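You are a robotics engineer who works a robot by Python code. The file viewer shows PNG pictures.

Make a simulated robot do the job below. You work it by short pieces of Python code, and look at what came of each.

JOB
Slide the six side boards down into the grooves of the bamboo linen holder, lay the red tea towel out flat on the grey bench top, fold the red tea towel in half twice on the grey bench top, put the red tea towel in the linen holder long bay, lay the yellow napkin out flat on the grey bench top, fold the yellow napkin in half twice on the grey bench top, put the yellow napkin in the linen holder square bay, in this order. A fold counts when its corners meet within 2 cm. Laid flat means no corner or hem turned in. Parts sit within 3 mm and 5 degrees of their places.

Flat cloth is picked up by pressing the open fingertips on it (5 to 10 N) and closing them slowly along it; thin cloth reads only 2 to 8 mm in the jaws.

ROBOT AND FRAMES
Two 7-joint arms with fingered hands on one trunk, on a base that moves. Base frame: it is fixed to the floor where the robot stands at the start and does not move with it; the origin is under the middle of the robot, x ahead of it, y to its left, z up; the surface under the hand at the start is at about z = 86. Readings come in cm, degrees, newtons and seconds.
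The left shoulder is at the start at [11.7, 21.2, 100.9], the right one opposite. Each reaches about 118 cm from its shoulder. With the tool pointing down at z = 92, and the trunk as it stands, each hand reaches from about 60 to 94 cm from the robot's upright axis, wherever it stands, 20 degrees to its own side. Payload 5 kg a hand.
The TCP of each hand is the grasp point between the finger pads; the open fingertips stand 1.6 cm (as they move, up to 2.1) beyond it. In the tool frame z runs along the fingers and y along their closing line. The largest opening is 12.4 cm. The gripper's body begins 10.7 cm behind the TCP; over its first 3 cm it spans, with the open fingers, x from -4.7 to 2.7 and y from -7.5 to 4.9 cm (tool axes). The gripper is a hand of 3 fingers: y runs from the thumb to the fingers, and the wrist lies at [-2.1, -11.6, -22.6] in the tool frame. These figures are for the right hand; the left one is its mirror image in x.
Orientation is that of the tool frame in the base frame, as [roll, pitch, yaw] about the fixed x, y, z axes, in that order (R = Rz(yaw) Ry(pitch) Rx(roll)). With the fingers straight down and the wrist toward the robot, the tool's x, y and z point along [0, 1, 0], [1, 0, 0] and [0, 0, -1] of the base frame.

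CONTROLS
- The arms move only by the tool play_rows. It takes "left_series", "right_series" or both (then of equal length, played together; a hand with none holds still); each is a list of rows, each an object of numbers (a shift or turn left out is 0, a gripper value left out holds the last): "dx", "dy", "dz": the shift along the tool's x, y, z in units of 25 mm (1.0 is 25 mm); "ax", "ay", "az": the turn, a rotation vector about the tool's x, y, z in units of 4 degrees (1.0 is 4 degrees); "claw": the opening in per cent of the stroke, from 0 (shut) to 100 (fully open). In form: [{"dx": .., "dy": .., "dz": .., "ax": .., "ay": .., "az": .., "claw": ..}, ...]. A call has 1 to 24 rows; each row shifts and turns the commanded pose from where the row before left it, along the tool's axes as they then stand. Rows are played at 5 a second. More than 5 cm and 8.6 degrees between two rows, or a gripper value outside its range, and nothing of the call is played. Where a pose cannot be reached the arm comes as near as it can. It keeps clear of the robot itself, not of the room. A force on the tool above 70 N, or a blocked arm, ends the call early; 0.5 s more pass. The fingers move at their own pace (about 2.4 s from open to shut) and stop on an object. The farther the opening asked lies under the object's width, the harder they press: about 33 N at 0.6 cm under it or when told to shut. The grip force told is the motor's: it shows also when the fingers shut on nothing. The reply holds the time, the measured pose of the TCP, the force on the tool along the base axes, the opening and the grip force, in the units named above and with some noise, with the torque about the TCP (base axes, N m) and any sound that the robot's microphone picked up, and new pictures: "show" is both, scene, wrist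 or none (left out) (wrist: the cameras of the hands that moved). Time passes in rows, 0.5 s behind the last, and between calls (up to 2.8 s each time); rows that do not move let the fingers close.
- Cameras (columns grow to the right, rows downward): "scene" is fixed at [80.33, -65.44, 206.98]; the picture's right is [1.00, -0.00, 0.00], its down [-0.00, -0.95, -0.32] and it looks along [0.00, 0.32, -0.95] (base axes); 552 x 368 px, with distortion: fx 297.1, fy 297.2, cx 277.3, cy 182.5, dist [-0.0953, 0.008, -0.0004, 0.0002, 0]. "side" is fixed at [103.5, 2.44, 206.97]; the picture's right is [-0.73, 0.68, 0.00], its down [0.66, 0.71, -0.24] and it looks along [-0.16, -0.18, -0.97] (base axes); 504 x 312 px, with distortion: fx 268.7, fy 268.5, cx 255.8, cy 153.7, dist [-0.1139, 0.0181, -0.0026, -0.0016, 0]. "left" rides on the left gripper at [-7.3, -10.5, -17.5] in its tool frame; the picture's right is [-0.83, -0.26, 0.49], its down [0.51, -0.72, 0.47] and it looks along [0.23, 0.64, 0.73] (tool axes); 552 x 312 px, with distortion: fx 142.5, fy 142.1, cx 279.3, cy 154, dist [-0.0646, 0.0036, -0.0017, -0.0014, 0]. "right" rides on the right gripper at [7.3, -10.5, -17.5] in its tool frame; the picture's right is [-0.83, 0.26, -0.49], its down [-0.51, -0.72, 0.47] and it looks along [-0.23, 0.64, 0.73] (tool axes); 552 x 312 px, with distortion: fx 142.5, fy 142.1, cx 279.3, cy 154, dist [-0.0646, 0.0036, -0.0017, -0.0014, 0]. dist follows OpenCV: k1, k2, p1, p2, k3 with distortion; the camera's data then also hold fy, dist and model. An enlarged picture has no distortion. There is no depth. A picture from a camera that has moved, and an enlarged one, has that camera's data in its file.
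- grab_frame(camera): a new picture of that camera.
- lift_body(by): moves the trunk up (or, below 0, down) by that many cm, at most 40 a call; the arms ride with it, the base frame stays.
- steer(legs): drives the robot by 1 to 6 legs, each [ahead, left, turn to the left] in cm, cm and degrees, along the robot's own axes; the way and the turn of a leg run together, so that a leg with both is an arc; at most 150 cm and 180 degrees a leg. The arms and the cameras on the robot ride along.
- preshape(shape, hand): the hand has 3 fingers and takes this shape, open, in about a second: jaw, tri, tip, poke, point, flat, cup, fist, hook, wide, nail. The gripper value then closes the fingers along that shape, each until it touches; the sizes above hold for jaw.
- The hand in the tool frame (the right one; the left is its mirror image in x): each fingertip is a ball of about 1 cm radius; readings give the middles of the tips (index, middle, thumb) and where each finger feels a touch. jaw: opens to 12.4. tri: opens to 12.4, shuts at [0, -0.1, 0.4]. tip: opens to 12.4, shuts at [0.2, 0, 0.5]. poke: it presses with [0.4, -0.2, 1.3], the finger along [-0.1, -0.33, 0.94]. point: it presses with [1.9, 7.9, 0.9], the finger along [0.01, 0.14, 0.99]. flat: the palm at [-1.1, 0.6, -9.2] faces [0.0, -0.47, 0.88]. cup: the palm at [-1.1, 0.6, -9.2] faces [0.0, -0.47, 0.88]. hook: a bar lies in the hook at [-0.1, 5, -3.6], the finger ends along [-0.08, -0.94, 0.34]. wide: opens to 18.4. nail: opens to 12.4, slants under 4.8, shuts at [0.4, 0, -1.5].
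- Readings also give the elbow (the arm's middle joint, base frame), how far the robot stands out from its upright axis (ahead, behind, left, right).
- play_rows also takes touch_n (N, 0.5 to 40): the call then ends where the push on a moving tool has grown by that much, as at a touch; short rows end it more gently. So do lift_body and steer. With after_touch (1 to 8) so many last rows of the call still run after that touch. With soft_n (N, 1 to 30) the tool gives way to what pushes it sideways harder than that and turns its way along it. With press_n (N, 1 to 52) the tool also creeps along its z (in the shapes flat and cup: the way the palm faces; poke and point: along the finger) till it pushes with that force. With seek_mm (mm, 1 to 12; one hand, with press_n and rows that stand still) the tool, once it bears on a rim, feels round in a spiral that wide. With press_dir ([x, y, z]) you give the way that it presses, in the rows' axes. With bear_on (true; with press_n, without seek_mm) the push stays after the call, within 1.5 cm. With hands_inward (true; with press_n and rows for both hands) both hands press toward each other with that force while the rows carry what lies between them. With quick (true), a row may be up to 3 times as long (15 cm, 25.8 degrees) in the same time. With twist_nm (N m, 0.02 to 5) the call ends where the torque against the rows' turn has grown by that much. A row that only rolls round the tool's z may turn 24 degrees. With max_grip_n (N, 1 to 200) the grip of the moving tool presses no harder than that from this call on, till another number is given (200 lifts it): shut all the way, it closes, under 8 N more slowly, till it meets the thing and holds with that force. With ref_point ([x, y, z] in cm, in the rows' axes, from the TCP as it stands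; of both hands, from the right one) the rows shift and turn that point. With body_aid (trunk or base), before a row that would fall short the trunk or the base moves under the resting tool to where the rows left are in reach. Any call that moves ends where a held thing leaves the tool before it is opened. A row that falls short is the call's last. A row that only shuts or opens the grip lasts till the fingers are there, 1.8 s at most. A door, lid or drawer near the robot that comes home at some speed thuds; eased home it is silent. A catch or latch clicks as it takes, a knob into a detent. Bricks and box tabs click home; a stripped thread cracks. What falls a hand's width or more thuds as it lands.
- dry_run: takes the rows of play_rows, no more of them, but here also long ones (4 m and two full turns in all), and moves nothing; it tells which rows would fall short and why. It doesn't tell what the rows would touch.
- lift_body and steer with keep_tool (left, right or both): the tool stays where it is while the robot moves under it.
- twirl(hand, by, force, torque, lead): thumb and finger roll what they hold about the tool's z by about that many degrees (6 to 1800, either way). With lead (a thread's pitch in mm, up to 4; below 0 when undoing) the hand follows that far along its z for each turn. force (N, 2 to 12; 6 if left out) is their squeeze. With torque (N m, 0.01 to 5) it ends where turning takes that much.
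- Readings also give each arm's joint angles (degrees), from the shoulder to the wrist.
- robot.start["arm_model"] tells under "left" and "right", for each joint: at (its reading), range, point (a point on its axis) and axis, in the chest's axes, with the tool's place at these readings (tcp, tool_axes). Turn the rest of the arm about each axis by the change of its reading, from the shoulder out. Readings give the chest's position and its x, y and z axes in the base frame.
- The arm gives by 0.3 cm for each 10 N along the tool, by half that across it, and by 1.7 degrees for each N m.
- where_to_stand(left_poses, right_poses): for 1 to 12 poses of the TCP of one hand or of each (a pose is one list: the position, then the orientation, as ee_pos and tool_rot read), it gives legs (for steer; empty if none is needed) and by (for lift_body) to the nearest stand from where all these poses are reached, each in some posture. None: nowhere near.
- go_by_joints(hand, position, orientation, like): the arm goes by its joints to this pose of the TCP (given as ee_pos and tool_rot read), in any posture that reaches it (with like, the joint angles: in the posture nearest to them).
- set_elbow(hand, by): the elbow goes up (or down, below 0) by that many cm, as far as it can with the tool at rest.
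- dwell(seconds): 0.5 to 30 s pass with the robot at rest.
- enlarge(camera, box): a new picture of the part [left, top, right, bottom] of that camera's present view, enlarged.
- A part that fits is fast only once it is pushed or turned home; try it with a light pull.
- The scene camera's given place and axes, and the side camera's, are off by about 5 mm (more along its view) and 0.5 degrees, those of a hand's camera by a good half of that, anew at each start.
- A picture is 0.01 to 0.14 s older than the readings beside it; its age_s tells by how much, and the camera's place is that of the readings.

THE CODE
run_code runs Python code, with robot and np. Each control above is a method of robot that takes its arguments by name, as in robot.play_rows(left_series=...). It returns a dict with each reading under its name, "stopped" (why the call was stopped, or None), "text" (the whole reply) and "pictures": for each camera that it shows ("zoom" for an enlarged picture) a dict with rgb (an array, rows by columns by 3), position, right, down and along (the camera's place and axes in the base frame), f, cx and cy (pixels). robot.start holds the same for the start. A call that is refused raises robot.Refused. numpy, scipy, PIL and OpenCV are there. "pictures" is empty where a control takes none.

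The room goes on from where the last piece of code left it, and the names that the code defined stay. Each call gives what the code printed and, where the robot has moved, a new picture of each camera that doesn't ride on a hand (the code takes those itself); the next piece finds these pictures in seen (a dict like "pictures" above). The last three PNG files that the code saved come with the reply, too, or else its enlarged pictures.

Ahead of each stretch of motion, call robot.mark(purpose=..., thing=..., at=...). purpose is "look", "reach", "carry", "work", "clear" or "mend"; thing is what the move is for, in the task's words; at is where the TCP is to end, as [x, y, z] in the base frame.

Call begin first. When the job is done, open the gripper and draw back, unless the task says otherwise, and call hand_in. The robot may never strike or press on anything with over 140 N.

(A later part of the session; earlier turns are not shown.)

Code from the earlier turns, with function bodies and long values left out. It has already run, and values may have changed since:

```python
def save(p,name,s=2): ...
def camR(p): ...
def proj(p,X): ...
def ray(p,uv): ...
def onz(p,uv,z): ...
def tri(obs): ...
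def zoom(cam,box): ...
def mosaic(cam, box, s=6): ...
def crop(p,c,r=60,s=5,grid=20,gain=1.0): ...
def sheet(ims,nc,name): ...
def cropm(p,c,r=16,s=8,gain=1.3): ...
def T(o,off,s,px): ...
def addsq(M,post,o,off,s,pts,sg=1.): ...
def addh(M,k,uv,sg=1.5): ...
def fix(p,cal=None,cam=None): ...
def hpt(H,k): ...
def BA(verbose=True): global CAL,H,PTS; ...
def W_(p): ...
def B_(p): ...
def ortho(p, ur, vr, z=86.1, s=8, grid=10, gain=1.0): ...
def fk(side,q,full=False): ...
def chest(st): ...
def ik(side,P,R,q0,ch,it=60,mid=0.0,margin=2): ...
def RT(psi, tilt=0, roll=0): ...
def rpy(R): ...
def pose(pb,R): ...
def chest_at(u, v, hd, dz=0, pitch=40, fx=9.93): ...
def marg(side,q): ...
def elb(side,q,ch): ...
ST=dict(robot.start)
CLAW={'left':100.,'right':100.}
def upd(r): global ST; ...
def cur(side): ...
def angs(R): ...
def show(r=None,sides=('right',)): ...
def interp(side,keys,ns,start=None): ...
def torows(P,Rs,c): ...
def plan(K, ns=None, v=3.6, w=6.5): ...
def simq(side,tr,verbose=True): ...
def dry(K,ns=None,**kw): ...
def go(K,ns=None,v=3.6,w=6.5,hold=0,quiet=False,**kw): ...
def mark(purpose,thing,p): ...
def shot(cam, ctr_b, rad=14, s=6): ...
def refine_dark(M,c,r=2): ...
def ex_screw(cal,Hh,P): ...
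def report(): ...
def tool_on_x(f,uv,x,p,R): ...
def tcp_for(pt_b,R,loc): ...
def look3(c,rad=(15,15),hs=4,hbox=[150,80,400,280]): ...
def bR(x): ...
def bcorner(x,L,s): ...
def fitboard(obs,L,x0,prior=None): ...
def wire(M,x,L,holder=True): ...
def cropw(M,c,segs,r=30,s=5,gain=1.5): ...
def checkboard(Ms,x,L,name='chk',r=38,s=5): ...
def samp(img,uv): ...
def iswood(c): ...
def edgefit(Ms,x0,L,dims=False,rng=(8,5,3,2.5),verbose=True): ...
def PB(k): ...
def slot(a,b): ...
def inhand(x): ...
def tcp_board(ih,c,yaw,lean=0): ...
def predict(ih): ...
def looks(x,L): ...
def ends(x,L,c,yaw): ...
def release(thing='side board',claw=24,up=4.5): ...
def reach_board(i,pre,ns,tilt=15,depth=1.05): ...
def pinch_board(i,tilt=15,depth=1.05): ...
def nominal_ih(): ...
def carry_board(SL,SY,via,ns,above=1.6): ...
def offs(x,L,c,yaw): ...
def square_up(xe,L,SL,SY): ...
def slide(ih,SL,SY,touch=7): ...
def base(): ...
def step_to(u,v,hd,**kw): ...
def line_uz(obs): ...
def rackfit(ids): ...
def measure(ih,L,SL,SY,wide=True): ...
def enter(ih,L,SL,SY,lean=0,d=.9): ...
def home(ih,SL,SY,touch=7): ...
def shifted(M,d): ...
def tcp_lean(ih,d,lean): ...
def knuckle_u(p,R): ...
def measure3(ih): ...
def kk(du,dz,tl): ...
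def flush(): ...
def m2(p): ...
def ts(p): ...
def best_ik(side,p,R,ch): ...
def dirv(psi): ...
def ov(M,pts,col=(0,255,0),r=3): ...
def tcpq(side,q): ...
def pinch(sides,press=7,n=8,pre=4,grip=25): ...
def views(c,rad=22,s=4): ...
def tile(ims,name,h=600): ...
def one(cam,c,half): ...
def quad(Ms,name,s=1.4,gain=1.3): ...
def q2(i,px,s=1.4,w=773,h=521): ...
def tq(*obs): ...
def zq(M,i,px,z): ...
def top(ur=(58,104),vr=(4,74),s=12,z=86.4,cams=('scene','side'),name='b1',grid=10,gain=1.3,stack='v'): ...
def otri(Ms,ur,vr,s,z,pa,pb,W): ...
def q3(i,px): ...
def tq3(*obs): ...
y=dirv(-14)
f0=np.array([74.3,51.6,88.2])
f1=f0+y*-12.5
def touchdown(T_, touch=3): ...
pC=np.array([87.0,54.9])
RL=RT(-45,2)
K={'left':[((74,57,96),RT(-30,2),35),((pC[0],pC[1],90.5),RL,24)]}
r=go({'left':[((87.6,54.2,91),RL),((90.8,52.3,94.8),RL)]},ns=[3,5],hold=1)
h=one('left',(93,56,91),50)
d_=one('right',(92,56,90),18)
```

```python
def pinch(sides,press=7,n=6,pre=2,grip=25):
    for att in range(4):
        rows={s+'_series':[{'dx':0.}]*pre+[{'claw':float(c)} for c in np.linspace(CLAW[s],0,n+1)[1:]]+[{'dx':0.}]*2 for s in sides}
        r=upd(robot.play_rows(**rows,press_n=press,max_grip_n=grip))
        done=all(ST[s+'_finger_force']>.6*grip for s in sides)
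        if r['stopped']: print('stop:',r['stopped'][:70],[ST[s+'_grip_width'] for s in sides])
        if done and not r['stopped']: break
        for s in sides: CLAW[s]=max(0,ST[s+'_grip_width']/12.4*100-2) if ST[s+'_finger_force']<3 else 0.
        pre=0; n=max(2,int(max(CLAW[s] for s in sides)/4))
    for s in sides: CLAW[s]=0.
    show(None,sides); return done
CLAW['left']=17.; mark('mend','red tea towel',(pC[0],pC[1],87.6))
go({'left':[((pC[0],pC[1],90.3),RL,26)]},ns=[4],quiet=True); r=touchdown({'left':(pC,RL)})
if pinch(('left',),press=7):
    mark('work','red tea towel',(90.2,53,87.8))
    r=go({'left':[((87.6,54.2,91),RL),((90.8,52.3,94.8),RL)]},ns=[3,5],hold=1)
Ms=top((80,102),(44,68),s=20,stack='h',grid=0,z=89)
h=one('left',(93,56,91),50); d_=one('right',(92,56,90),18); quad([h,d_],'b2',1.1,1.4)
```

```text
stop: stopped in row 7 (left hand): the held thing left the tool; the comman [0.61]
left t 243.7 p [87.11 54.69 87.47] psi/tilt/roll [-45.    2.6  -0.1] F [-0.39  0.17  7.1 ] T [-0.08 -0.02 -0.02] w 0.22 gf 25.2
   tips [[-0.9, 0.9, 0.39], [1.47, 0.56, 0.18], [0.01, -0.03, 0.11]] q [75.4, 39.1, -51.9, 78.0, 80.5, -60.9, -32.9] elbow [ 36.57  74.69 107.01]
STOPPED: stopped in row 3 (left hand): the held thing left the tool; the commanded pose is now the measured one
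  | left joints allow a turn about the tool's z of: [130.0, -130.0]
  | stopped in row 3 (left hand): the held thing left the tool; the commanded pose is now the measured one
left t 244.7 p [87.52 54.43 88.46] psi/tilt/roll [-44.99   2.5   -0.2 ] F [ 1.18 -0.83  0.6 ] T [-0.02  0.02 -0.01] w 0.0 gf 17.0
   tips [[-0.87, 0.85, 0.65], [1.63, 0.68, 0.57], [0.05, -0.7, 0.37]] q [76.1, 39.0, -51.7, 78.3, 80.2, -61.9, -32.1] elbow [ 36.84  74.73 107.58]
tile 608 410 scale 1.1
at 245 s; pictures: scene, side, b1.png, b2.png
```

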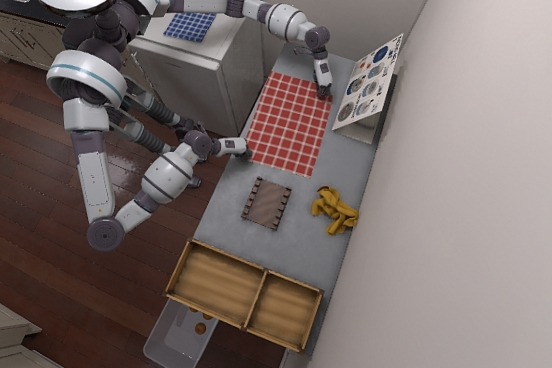

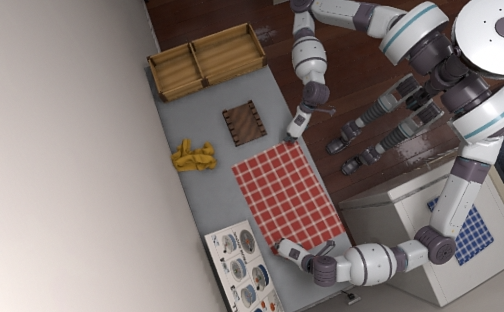

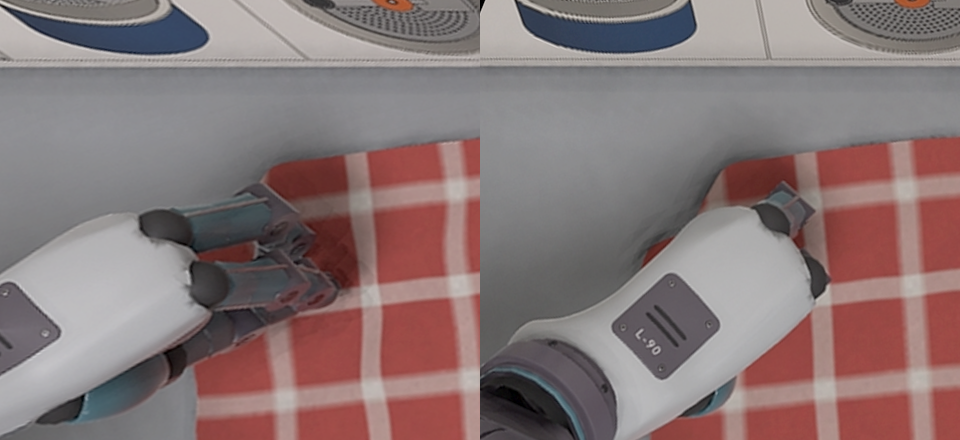

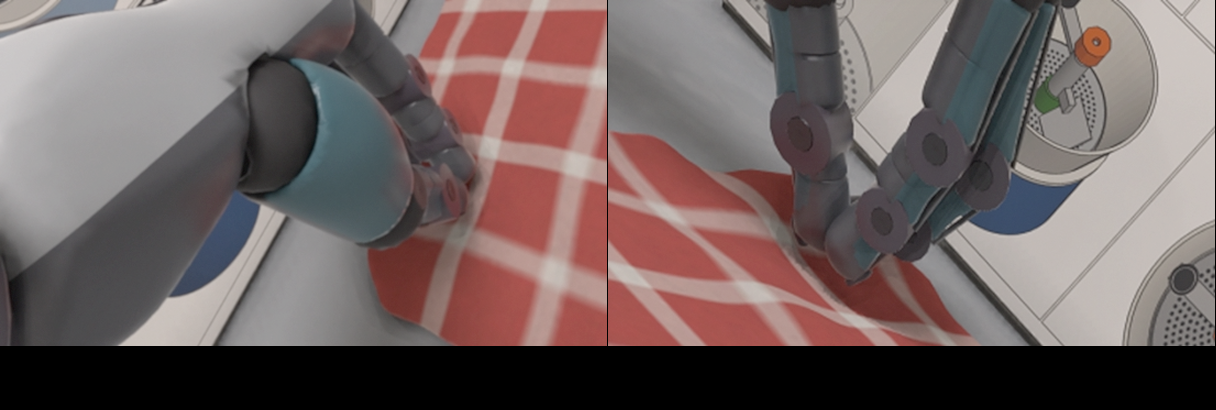

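```python
RL=RT(-45,4); mark('mend','red tea towel',(pC[0],pC[1],87.6))
go({'left':[((pC[0],pC[1],89.6),RL,55)]},ns=[5],hold=1,quiet=True); r=touchdown({'left':(pC,RL)}); show(None,('left',))
rows=[{'dx':0.}]*2+[{'claw':float(c)} for c in np.linspace(55,22,10)[1:]]
r=upd(robot.play_rows(left_series=rows,press_n=8,max_grip_n=25)); CLAW['left']=22.; show(r,('left',))
h=one('left',(87,55,87),35); d_=one('right',(88,55,88),18); quad([h,d_],'b2',1.1,1.4)
```

```text
left t 248.3 p [87.07 54.89 87.91] psi/tilt/roll [-45.01   3.8    0.2 ] F [ 0.15  0.17 -0.4 ] T [-0.03  0.01 -0.01] w 6.65 gf 0.0
   tips [[-0.87, 4.26, 0.48], [1.6, 4.47, 0.52], [-0.04, -4.46, 0.35]] q [74.6, 39.6, -50.6, 78.9, 80.6, -60.5, -33.3] elbow [ 35.68  74.96 106.75]
  | left joints allow a turn about the tool's z of: [130.0, -200.0]
left t 253.8 p [87.18 54.66 87.71] psi/tilt/roll [-44.91   4.2    0.2 ] F [ 2.94 -2.61 13.1 ] T [0.15 0.19 0.02] w 2.95 gf 0.0
   tips [[-0.92, 2.26, 0.54], [1.6, 2.32, 0.46], [-0.03, -2.24, 0.17]] q [74.3, 39.2, -50.3, 78.5, 80.6, -60.1, -33.7] elbow [ 36.03  74.6  106.39]
tile 608 410 scale 1.1
at 254 s; pictures: scene, side, b2.png
```

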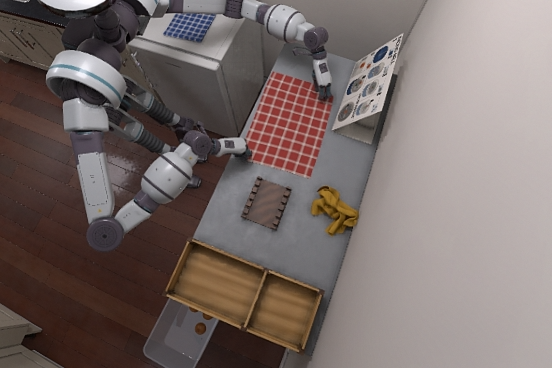

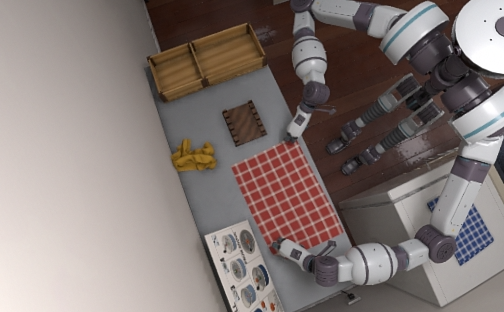

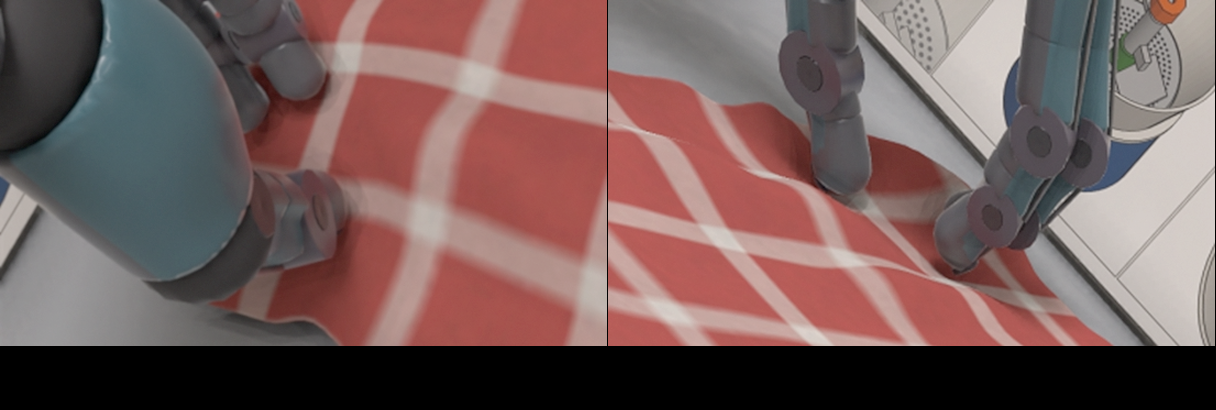

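```python
def load(s):
    p,R=cur(s); F=np.array(ST.get(s+'_mean force',ST[s+'_force']))@R; T_=np.array(ST[s+'_torque'])@R*100
    y=(T_[0]+1.3*F[1])/F[2]; x=(1.3*F[0]-T_[1])/F[2]
    return dict(N=round(-F[2],1),Fy=round(F[1],1),y=round(y,2),x=round(x,2),tilt=round(angs(R)[1],1),w=ST[s+'_grip_width'],z=round(p[2],2),tips=[t[1:] for t in ST[s+'_fingertips']])
p,R=cur('left'); pC=np.array([88.2,53.8])
go({'left':[((p[0],p[1],88.7),R,22),((pC[0],pC[1],88.5),RT(-45,.8),55)]},ns=[2,4],hold=1,quiet=True)
r=upd(robot.play_rows(left_series=[{'dx':0.}]*6,press_n=8,max_grip_n=25)); print(r['stopped'],load('left'))
Ms=top((58,102),(40,68),s=11,stack='h',grid=5)
```

```text
None {'N': np.float64(6.4), 'Fy': np.float64(0.4), 'y': np.float64(-5.86), 'x': np.float64(0.1), 'tilt': np.float64(0.7), 'w': 6.77, 'z': np.float64(87.58), 'tips': [[4.25, 0.5], [4.39, 0.49], [-4.51, 0.26]]}
at 258 s; pictures: scene, side, b1.png
```

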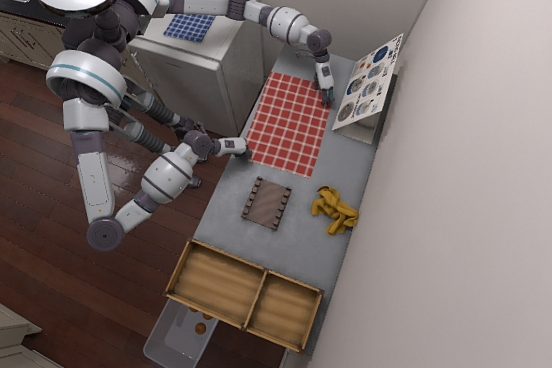

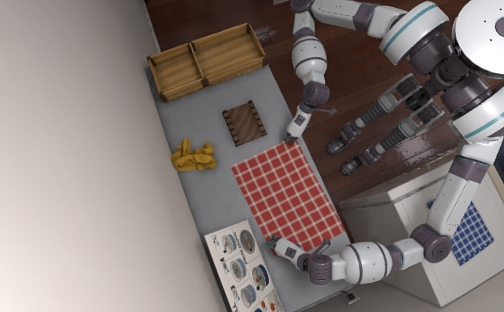

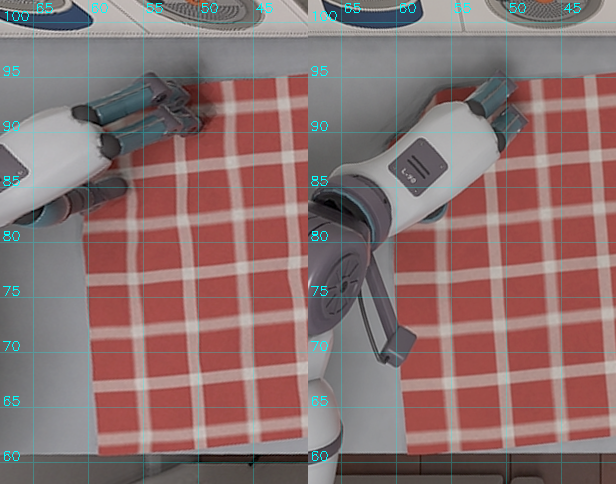

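```python
def fmt(d): return {k:(float(v) if not isinstance(v,list) else v) for k,v in d.items()}
for i in range(4):
    L=load('left')
    if abs(L['y'])<2: break
    a=1.3 if L['y']<0 else -.6   # +ax lowers the fingers
    r=upd(robot.play_rows(left_series=[{'ax':a/8},{'ax':a/8}]+[{'dx':0.}]*3,press_n=8)); print(r['stopped'],fmt(load('left')))
```

```text
None {'N': 7.4, 'Fy': 0.5, 'y': 2.09, 'x': 0.26, 'tilt': -0.0, 'w': 5.69, 'z': 87.7, 'tips': [[3.76, 0.48], [3.77, 0.34], [-3.62, 0.36]]}
None {'N': 8.2, 'Fy': 1.0, 'y': -0.3, 'x': -0.3, 'tilt': 0.2, 'w': 5.42, 'z': 87.7, 'tips': [[3.63, 0.51], [3.58, 0.38], [-3.62, 0.36]]}
at 260 s; pictures: scene, side
```

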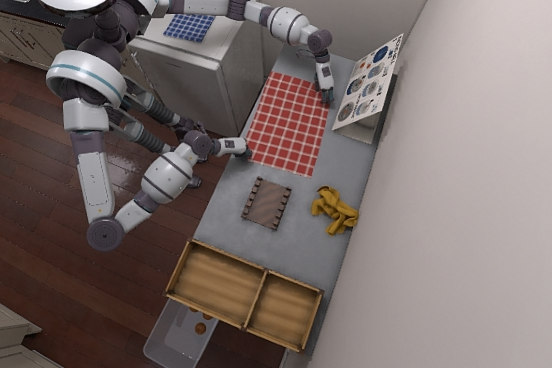

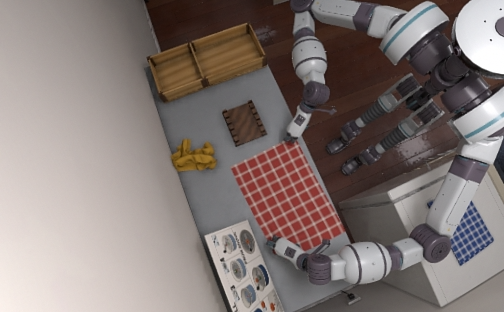

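```python
rows=[{'claw':float(c)} for c in np.linspace(44,18,11)[1:]]
r=upd(robot.play_rows(left_series=rows,press_n=8,max_grip_n=25)); CLAW['left']=18.; ST.pop('left_mean force',None); print(r['stopped'],fmt(load('left')))
h=one('left',(88,54,87),35); d_=one('right',(88,55,88),18); quad([h,d_],'b2',1.1,1.4)
```

```text
None {'N': 3.8, 'Fy': -0.2, 'y': 0.69, 'x': -0.81, 'tilt': 0.1, 'w': 2.14, 'z': 87.26, 'tips': [[1.25, 0.22], [1.78, 0.29], [-0.98, 0.03]]}
tile 608 410 scale 1.1
at 267 s; pictures: scene, side, b2.png
```

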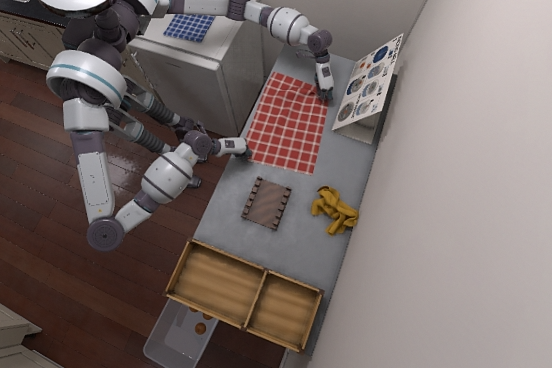

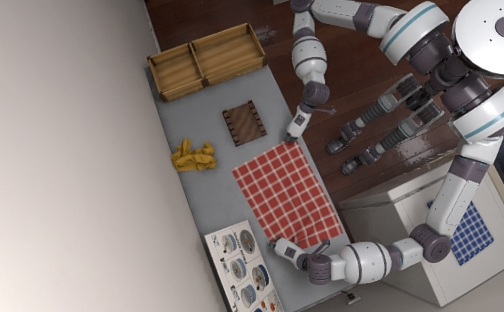

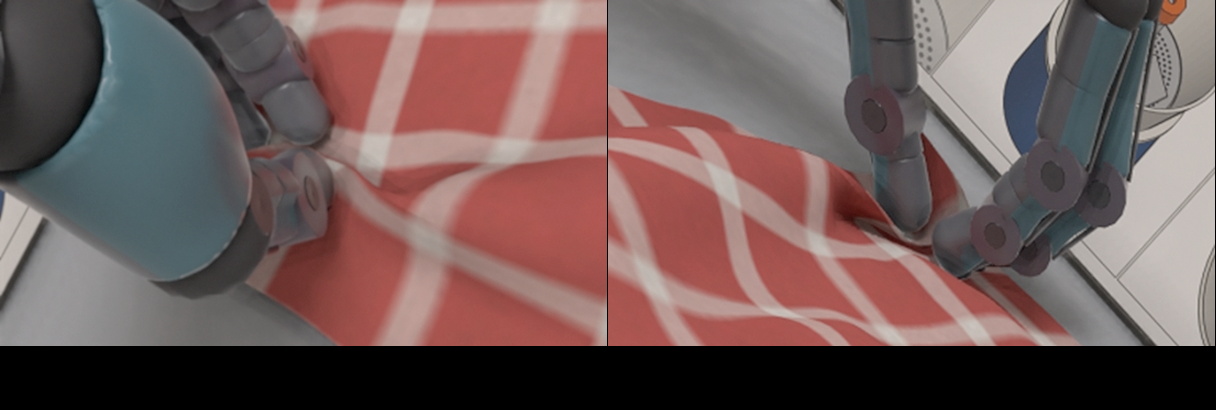

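```python
CLAW['left']=15.
if pinch(('left',),press=7,pre=0,n=3):
    p,R=cur('left'); mark('work','red tea towel',(90.2,53,87.8))
    r=go({'left':[(p+[.3,-.3,3],R),((90.8,52.3,94.8),R)]},ns=[3,5],hold=1)
Ms=top((80,102),(44,68),s=20,stack='h',grid=0,z=89)
h=one('left',(93,56,91),50); d_=one('right',(92,56,90),18); quad([h,d_],'b2',1.1,1.4)
```

```text
left t 268.8 p [88.25 53.98 87.28] psi/tilt/roll [-45.5   0.2  -0. ] F [ 1.34 -0.13  8.6 ] T [-0.15 -0.    0.01] w 0.67 gf 24.6
   tips [[-0.9, 0.68, 0.25], [1.51, 1.11, 0.35], [-0.07, -0.36, 0.02]] q [76.8, 36.5, -51.9, 75.5, 78.3, -63.6, -32.7] elbow [ 38.63  73.11 107.19]
  | left joints allow a turn about the tool's z of: [80.0, -210.0]
left t 270.7 p [90.59 52.3  94.44] psi/tilt/roll [-45.4  -0.2  -0.1] F [0.14 0.48 0.  ] T [-0.01  0.01  0.  ] w 0.56 gf 24.6
   tips [[-0.63, 0.72, 0.31], [1.51, 1.11, 0.35], [-0.07, -0.36, 0.02]] q [82.2, 34.2, -51.2, 74.7, 77.8, -68.8, -29.5] elbow [ 41.58  72.12 109.95]
tile 608 410 scale 1.1
at 271 s; pictures: scene, side, b1.png, b2.png
```

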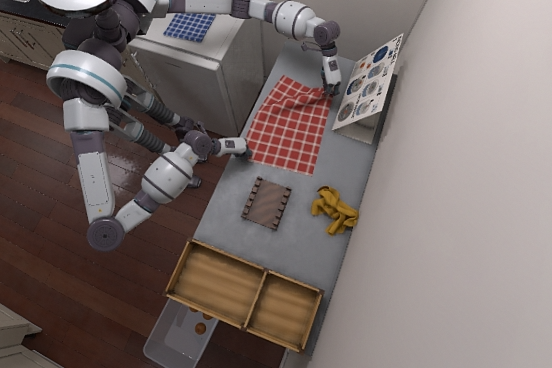

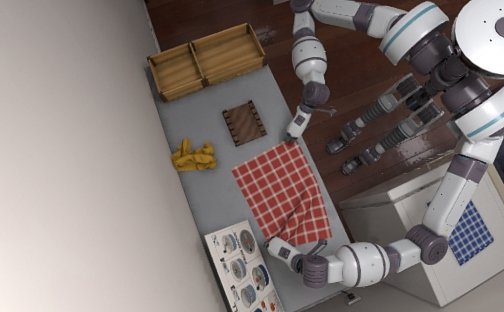

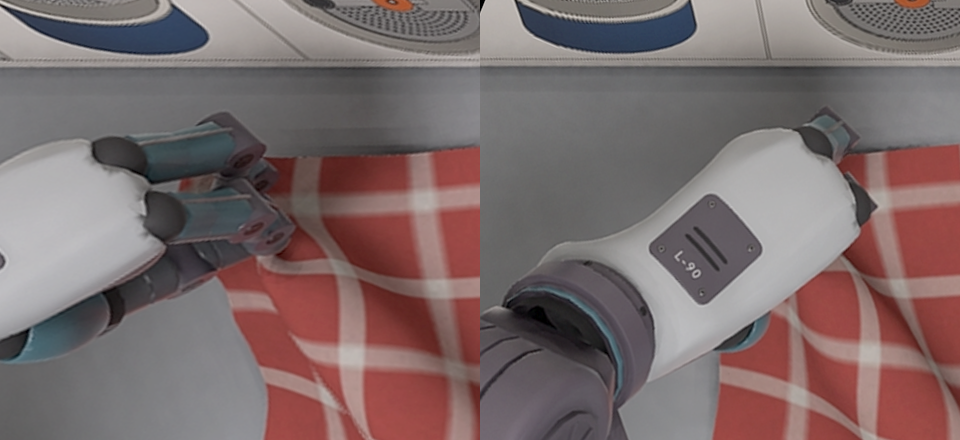

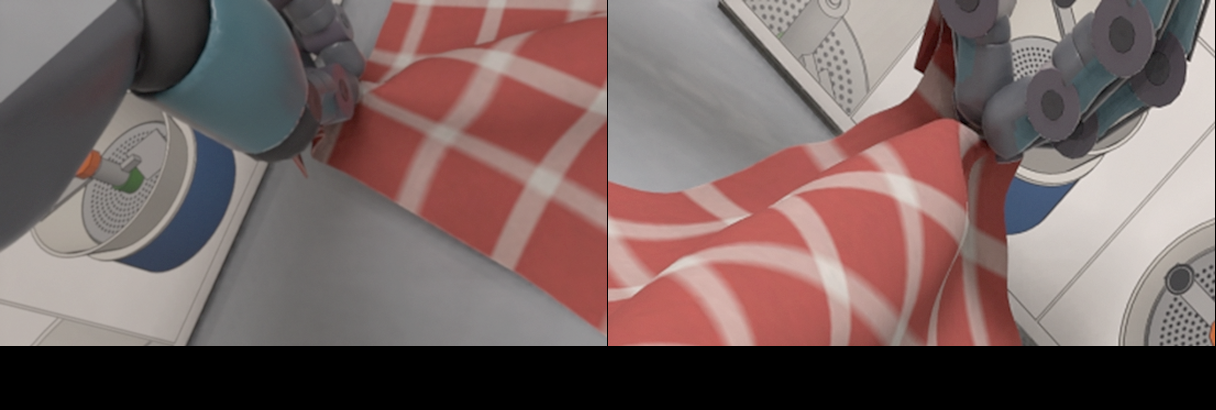

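```python
a=one('scene',(92,55,94),17); h=one('left',(93,57,94),28); d_=one('right',(93,56,95),20); b=one('side',(80,45,87),45); quad([a,h,d_,b],'b2',1.1,1.5)
```

```text
tile 608 410 scale 1.1
at 271 s; pictures: b2.png
```

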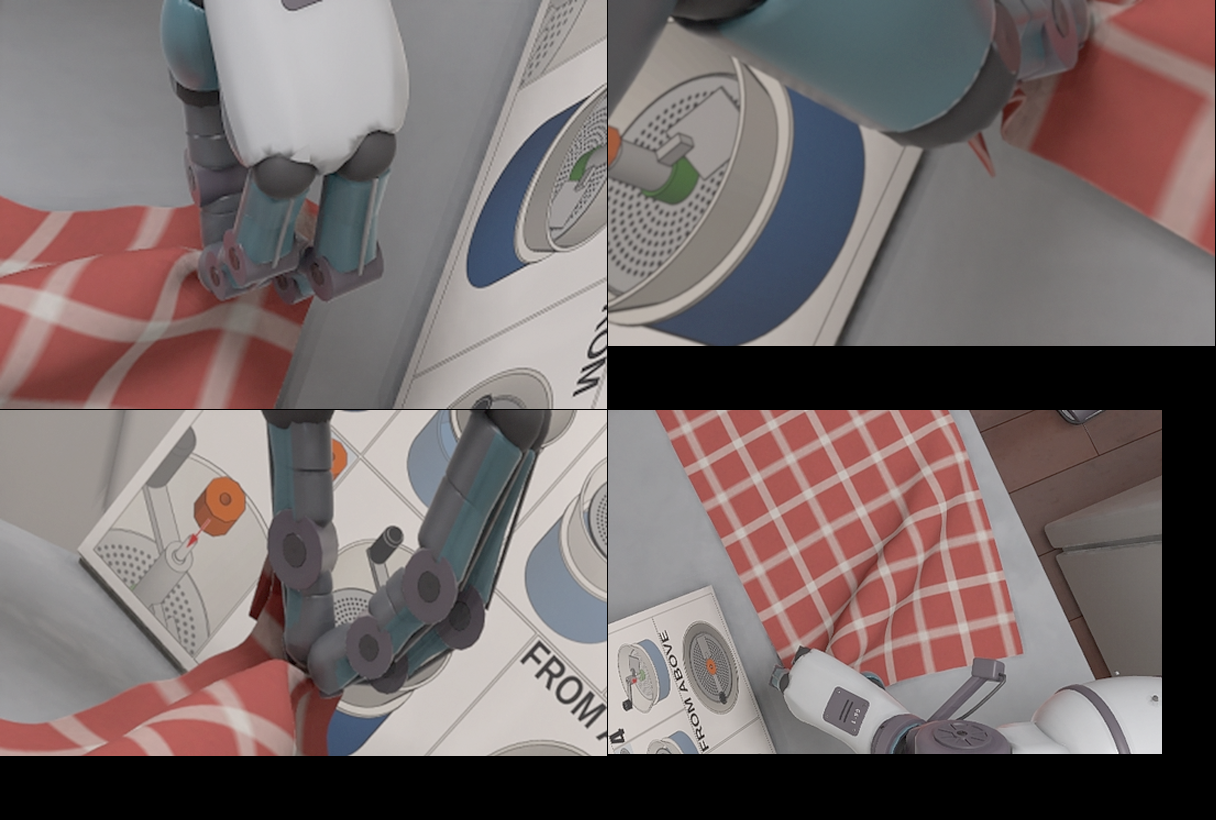

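```python
RL=RT(-45,.2); mark('work','red tea towel',(91,53.3,87.8))
r=go({'left':[((91,53.3,88.2),RL)]},ns=[6],quiet=True)
r=go({'left':[((91,53.3,87.75),RL,14),((91,53.3,87.75),RL,50)]},ns=[2,5],quiet=True); print(r['stopped']); show(None,('left',))
if ST['left_grip_width']<4.5: CLAW['left']=ST['left_grip_width']*8; go({'left':[(None,None,50)]},ns=[4],quiet=True)
mark('clear','red tea towel',(76,66,100))
r=go({'left':[((90.6,53.6,92),RL,50),((76,66,100),RT(-45,.2),50)]},ns=[3,7],quiet=True); print(r['stopped'])
Ms=top((58,104),(4,68),s=12,stack='h')
```

```text
None
left t 276.0 p [90.93 53.25 87.71] psi/tilt/roll [-45.    0.3  -0.1] F [-0.62  1.05  0.3 ] T [0.   0.   0.02] w 6.0 gf 0.1
   tips [[-0.89, 3.92, 0.58], [1.57, 3.99, 0.56], [0.11, -4.2, 0.38]] q [78.9, 33.4, -52.1, 70.8, 77.8, -63.9, -33.7] elbow [ 40.69  71.26 107.68]
None
at 278 s; pictures: scene, side, b1.png
```

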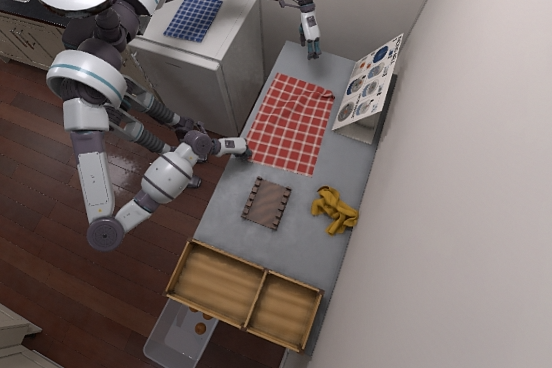

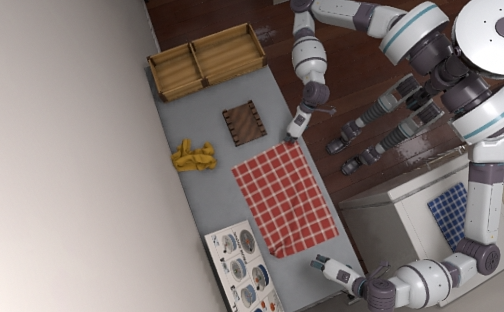

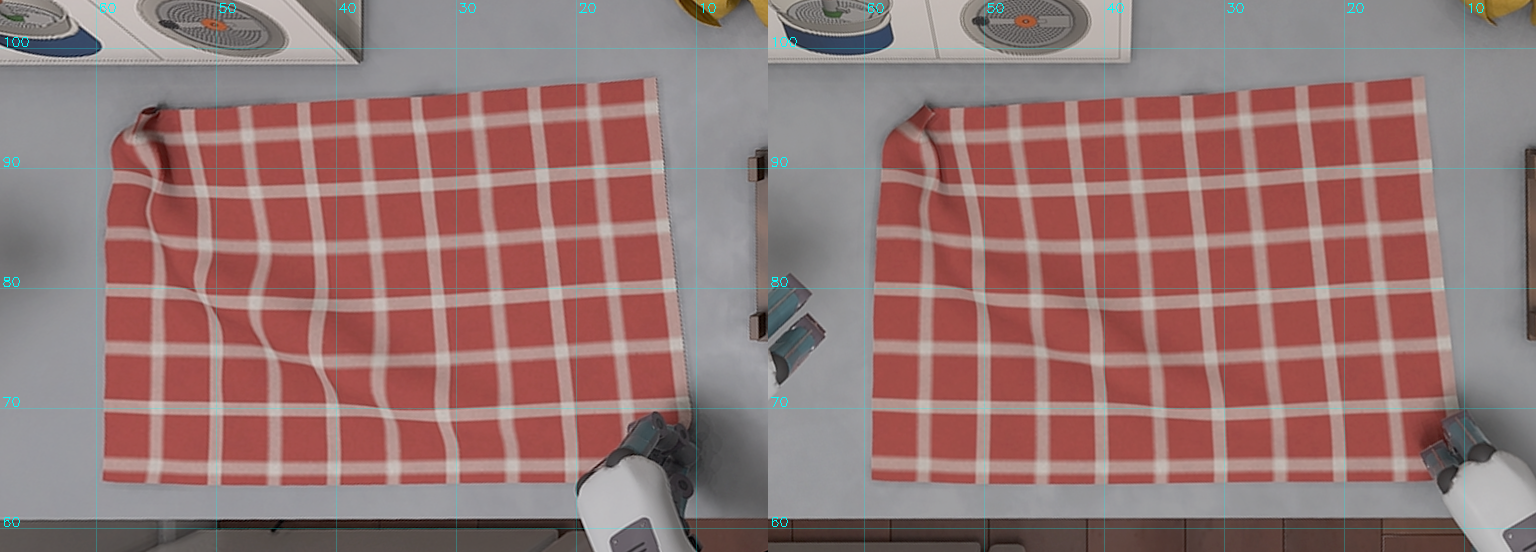

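```python
a=one('scene',(93,57,87),12); b=one('side',(93,57,87),11); h=one('left',(93,57,87),16); d_=one('right',(93,56,87),11); quad([a,b,h,d_],'b2',1.3,1.6)
```

```text
tile 718 484 scale 1.3
at 278 s; pictures: b2.png
```

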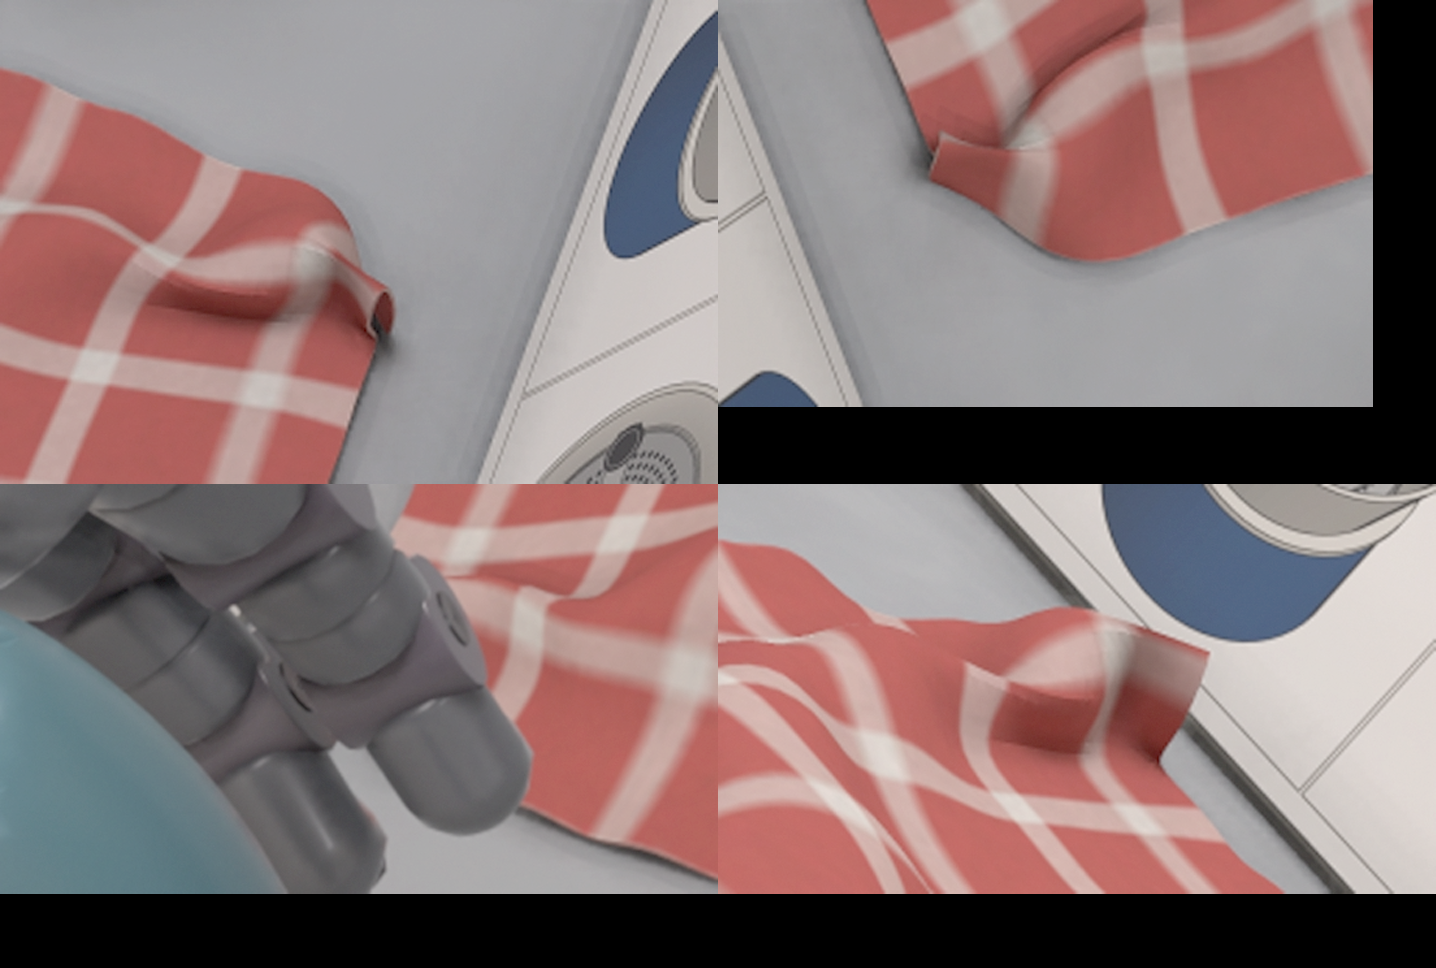

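```python
def q3(i,px): return q2(i,px,1.3,718,484)
print('loop top',tq3((a,0,(385,292)),(b,1,(940,135)),(d_,3,(1208,655))),'foot',tq3((a,0,(375,340)),(d_,3,(1160,762))),'x',tq3((a,0,(320,255)),(b,1,(1025,140)),(d_,3,(1115,640))))
pl=np.array([93.9,55.7]); RL=RT(-80,0)
K={'left':[((88,60,95),RT(-65,0),30),((pl[0],pl[1],91.5),RL,26)]}; dry(K)
mark('reach','red tea towel',(pl[0],pl[1],88))
go(K,ns=[6,4],quiet=True); r=go({'left':[((pl[0],pl[1],88.05),RL)]},ns=[4],touch_n=3)
a=one('scene',(93,57,87),14); d_=one('right',(93,56,87),13); quad([a,d_],'b2',1.1,1.6)
```

```text
loop top (array([94.66, 54.  , 89.34]), array([0.13, 0.14, 0.13])) foot (array([94.86, 54.59, 86.57]), array([0.03, 0.03])) x (array([92.75, 54.95, 88.66]), array([0.09, 0.13, 0.11]))
ns [4 3]
left sim: max err 0.00 min margin 30 elbow zmin 112 end q [ 92.  22. -55.  40.  94. -85. -81.] elbow [ 49.8   64.48 114.89]
every row is in reach
left fingertips at the last pose, as now bent (base frame): [[105.9, 14.2, 91.0], [108.4, 13.7, 91.0], [108.5, 22.1, 91.2]]
  | left joints allow a turn about the tool's z of: [10.0, -210.0]
left t 283.0 p [93.95 55.67 88.26] psi/tilt/roll [-80.1  -0.2  -0.2] F [-0.11 -0.26  0.2 ] T [ 0.03 -0.02  0.01] w 3.18 gf 0.0
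   tips [[-0.76, 2.47, 0.54], [1.55, 2.56, 0.54], [0.03, -2.66, 0.39]] q [90.4, 20.5, -53.3, 36.8, 91.9, -84.5, -83.9] elbow [ 50.08  63.05 113.63]
tile 608 410 scale 1.1
at 283 s; pictures: scene, side, b2.png
```

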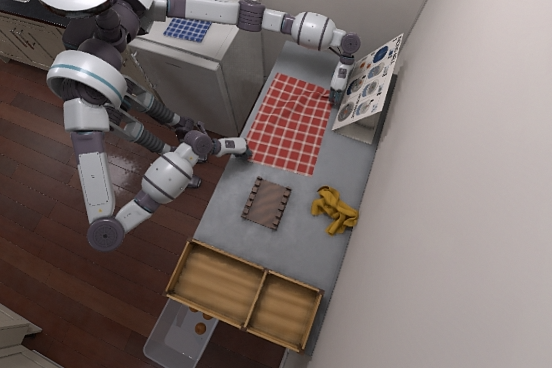

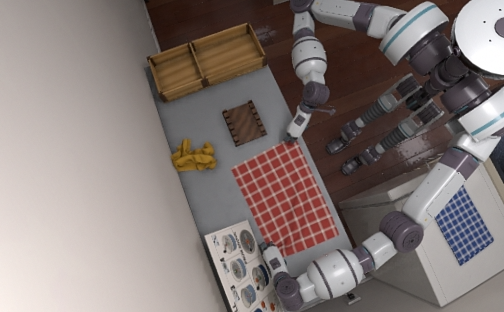

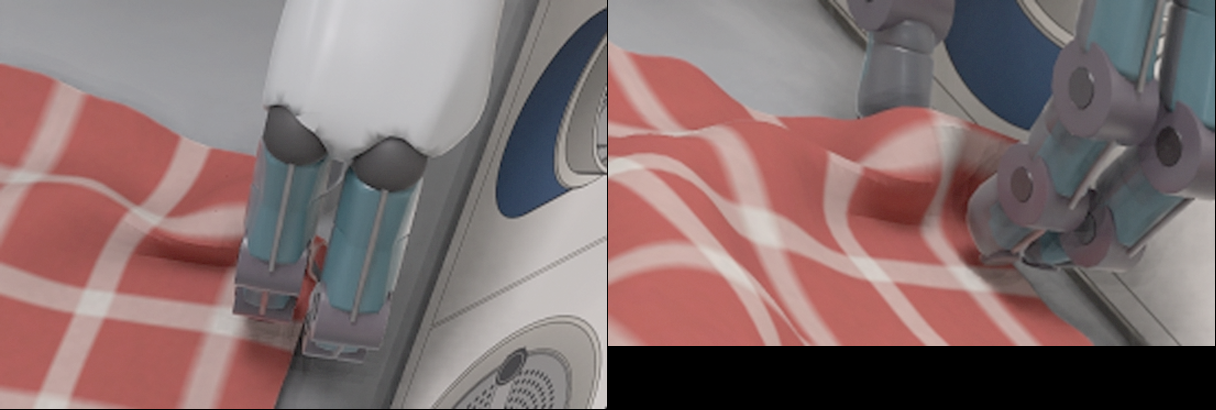

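```python
r=go({'left':[((93.9,54.8,88.05),RL,14),(None,None,0)]},ns=[3,2],hold=2,max_grip_n=20)
mark('work','red tea towel',(95,57,88))
r=go({'left':[((94,55.8,90.5),RL),((94.7,58.3,92.2),RL)]},ns=[3,4],hold=1)
a=one('scene',(93,58,90),17); d_=one('right',(93,58,90),15); h=one('left',(94,59,90),40); b=one('side',(80,45,87),45); quad([a,d_,h,b],'b2',1.1,1.5)
```

```text
| left joints allow a turn about the tool's z of: [10.0, -210.0]
left t 285.4 p [94.   54.91 87.77] psi/tilt/roll [-79.6   0.4   0.1] F [-0.6  -0.12  0.9 ] T [-0.04  0.01 -0.03] w 0.72 gf 20.4
   tips [[-0.78, 1.16, 0.37], [1.64, 1.08, 0.38], [-0.05, -0.8, 0.22]] q [89.6, 20.6, -52.9, 38.0, 91.9, -83.7, -82.8] elbow [ 50.02  63.07 112.82]
  | left joints allow a turn about the tool's z of: [10.0, -210.0]
left t 287.3 p [94.6  58.22 92.31] psi/tilt/roll [-80.1  -0.   -0.2] F [-1.24 -1.23 -1.3 ] T [-0.05  0.    0.  ] w 0.68 gf 19.8
   tips [[-0.88, 1.18, 0.43], [1.62, 1.1, 0.24], [-0.05, -0.8, 0.22]] q [93.9, 20.2, -52.0, 32.8, 91.4, -88.0, -85.5] elbow [ 50.95  63.09 116.29]
tile 608 410 scale 1.1
at 288 s; pictures: scene, side, b2.png
```

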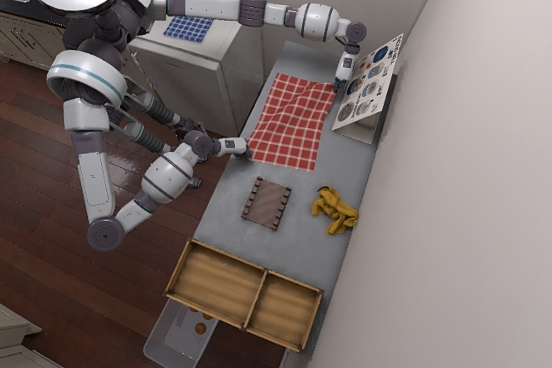

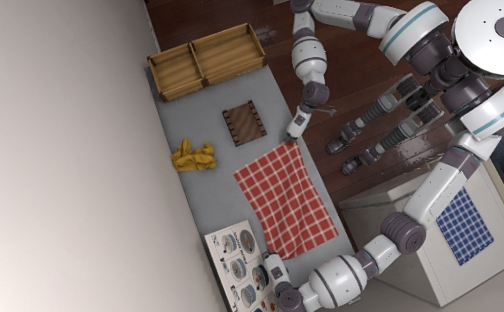

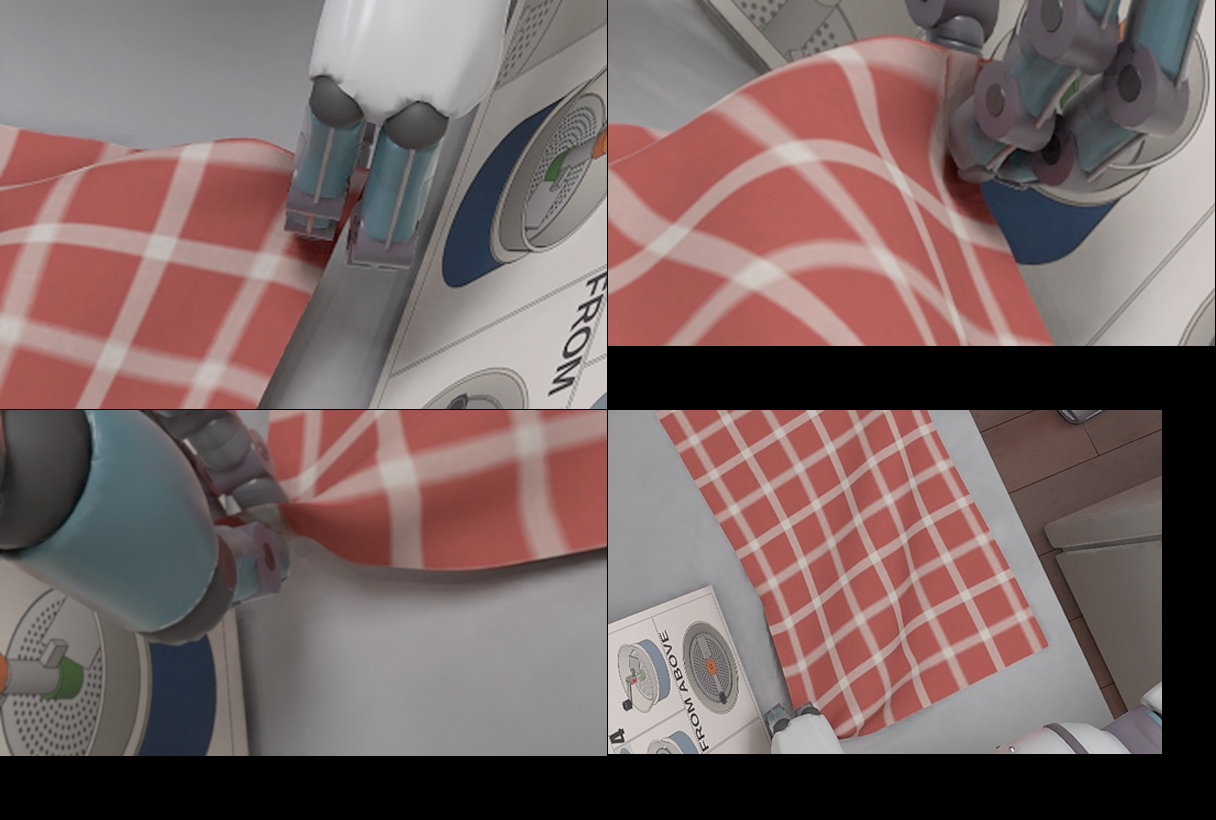

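```python
r=go({'left':[((94.4,57.8,90),RL),((94.2,56.3,88.6),RL)]},ns=[3,3],quiet=True)
mark('clear','red tea towel',(78,66,100))
r=go({'left':[((94.2,56.9,88.8),RL,45),((93.6,57.5,93),RL,50),((78,67,100),RT(-55,.2),50)]},ns=[4,3,6],quiet=True); print(r['stopped'])
Ms=top((58,104),(4,68),s=12,stack='h')
a=one('scene',(93,58,87),12); d_=one('right',(93,57,87),11); quad([a,d_],'b2',1.1,1.6)
```

```text
None
tile 608 410 scale 1.1
at 295 s; pictures: scene, side, b1.png, b2.png
```

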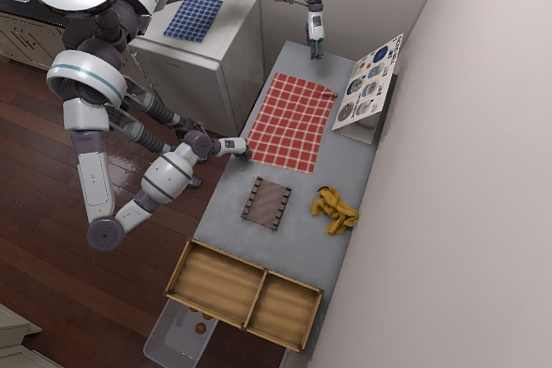

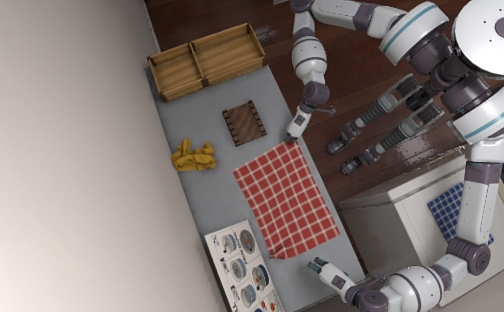

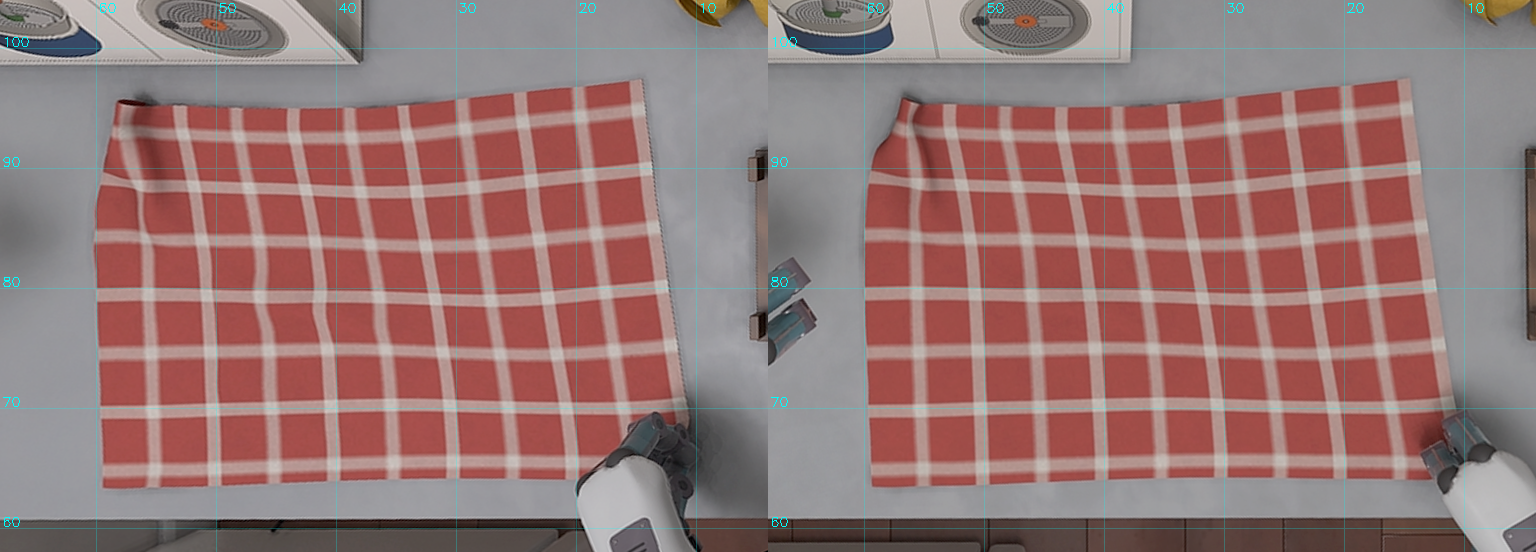

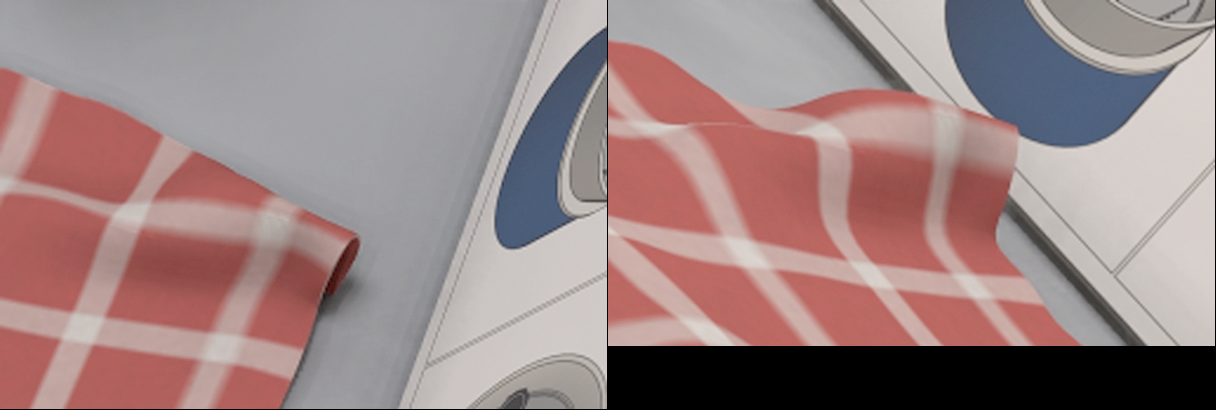

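```python
def tqs(s,*obs):
    X,e=tri([(fix(M),q2(i,px,s,int(552*s+1),int(372*s+1))) for M,i,px in obs]); return B_(X),np.round(e,2)
lt=tqs(1.1,(a,0,(356,238)),(d_,1,(1018,127))); print(lt,tqs(1.1,(a,0,(325,292)),(d_,1,(998,240))))
pl=np.array([lt[0][0]-1.0,lt[0][1]+.2]); RL=RT(-80,0)
mark('mend','red tea towel',(pl[0],pl[1],88.5))
go({'left':[((88,61,95),RT(-68,0),30),((pl[0],pl[1],91.5),RL,26),((pl[0],pl[1],88.5),RL,26)]},ns=[5,4,4],quiet=True)
r=go({'left':[(None,None,0)]},ns=[4],hold=2,max_grip_n=15)
r=go({'left':[((pl[0]-.4,pl[1]-.8,93),RL)]},ns=[5],quiet=True)
r=go({'left':[((pl[0]-.4,pl[1]+.3,93),RL,55)]},ns=[4],hold=1,quiet=True); print(r['stopped'],ST['left_grip_width'])
a=one('scene',(93,58,88),14); d_=one('right',(93,57,88),14); h=one('left',(94,59,87),30); quad([a,d_,h],'b2',1.1,1.6)
```

```text
(array([95.62, 56.22, 89.14]), array([0.11, 0.11])) (array([95.37, 55.53, 86.64]), array([0.16, 0.16]))
  | left joints allow a turn about the tool's z of: [10.0, -210.0]
left t 300.8 p [94.63 56.4  88.31] psi/tilt/roll [-79.9  -0.2  -0.2] F [0.41 0.05 0.4 ] T [-0.02 -0.02  0.  ] w 0.85 gf 14.3
   tips [[-0.93, 1.1, 0.42], [1.63, 1.09, 0.34], [-0.07, -0.9, 0.26]] q [91.4, 18.4, -51.2, 31.7, 89.8, -85.5, -86.4] elbow [ 50.95  61.73 114.46]
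None 4.73
tile 608 410 scale 1.1
at 304 s; pictures: scene, side, b2.png
```

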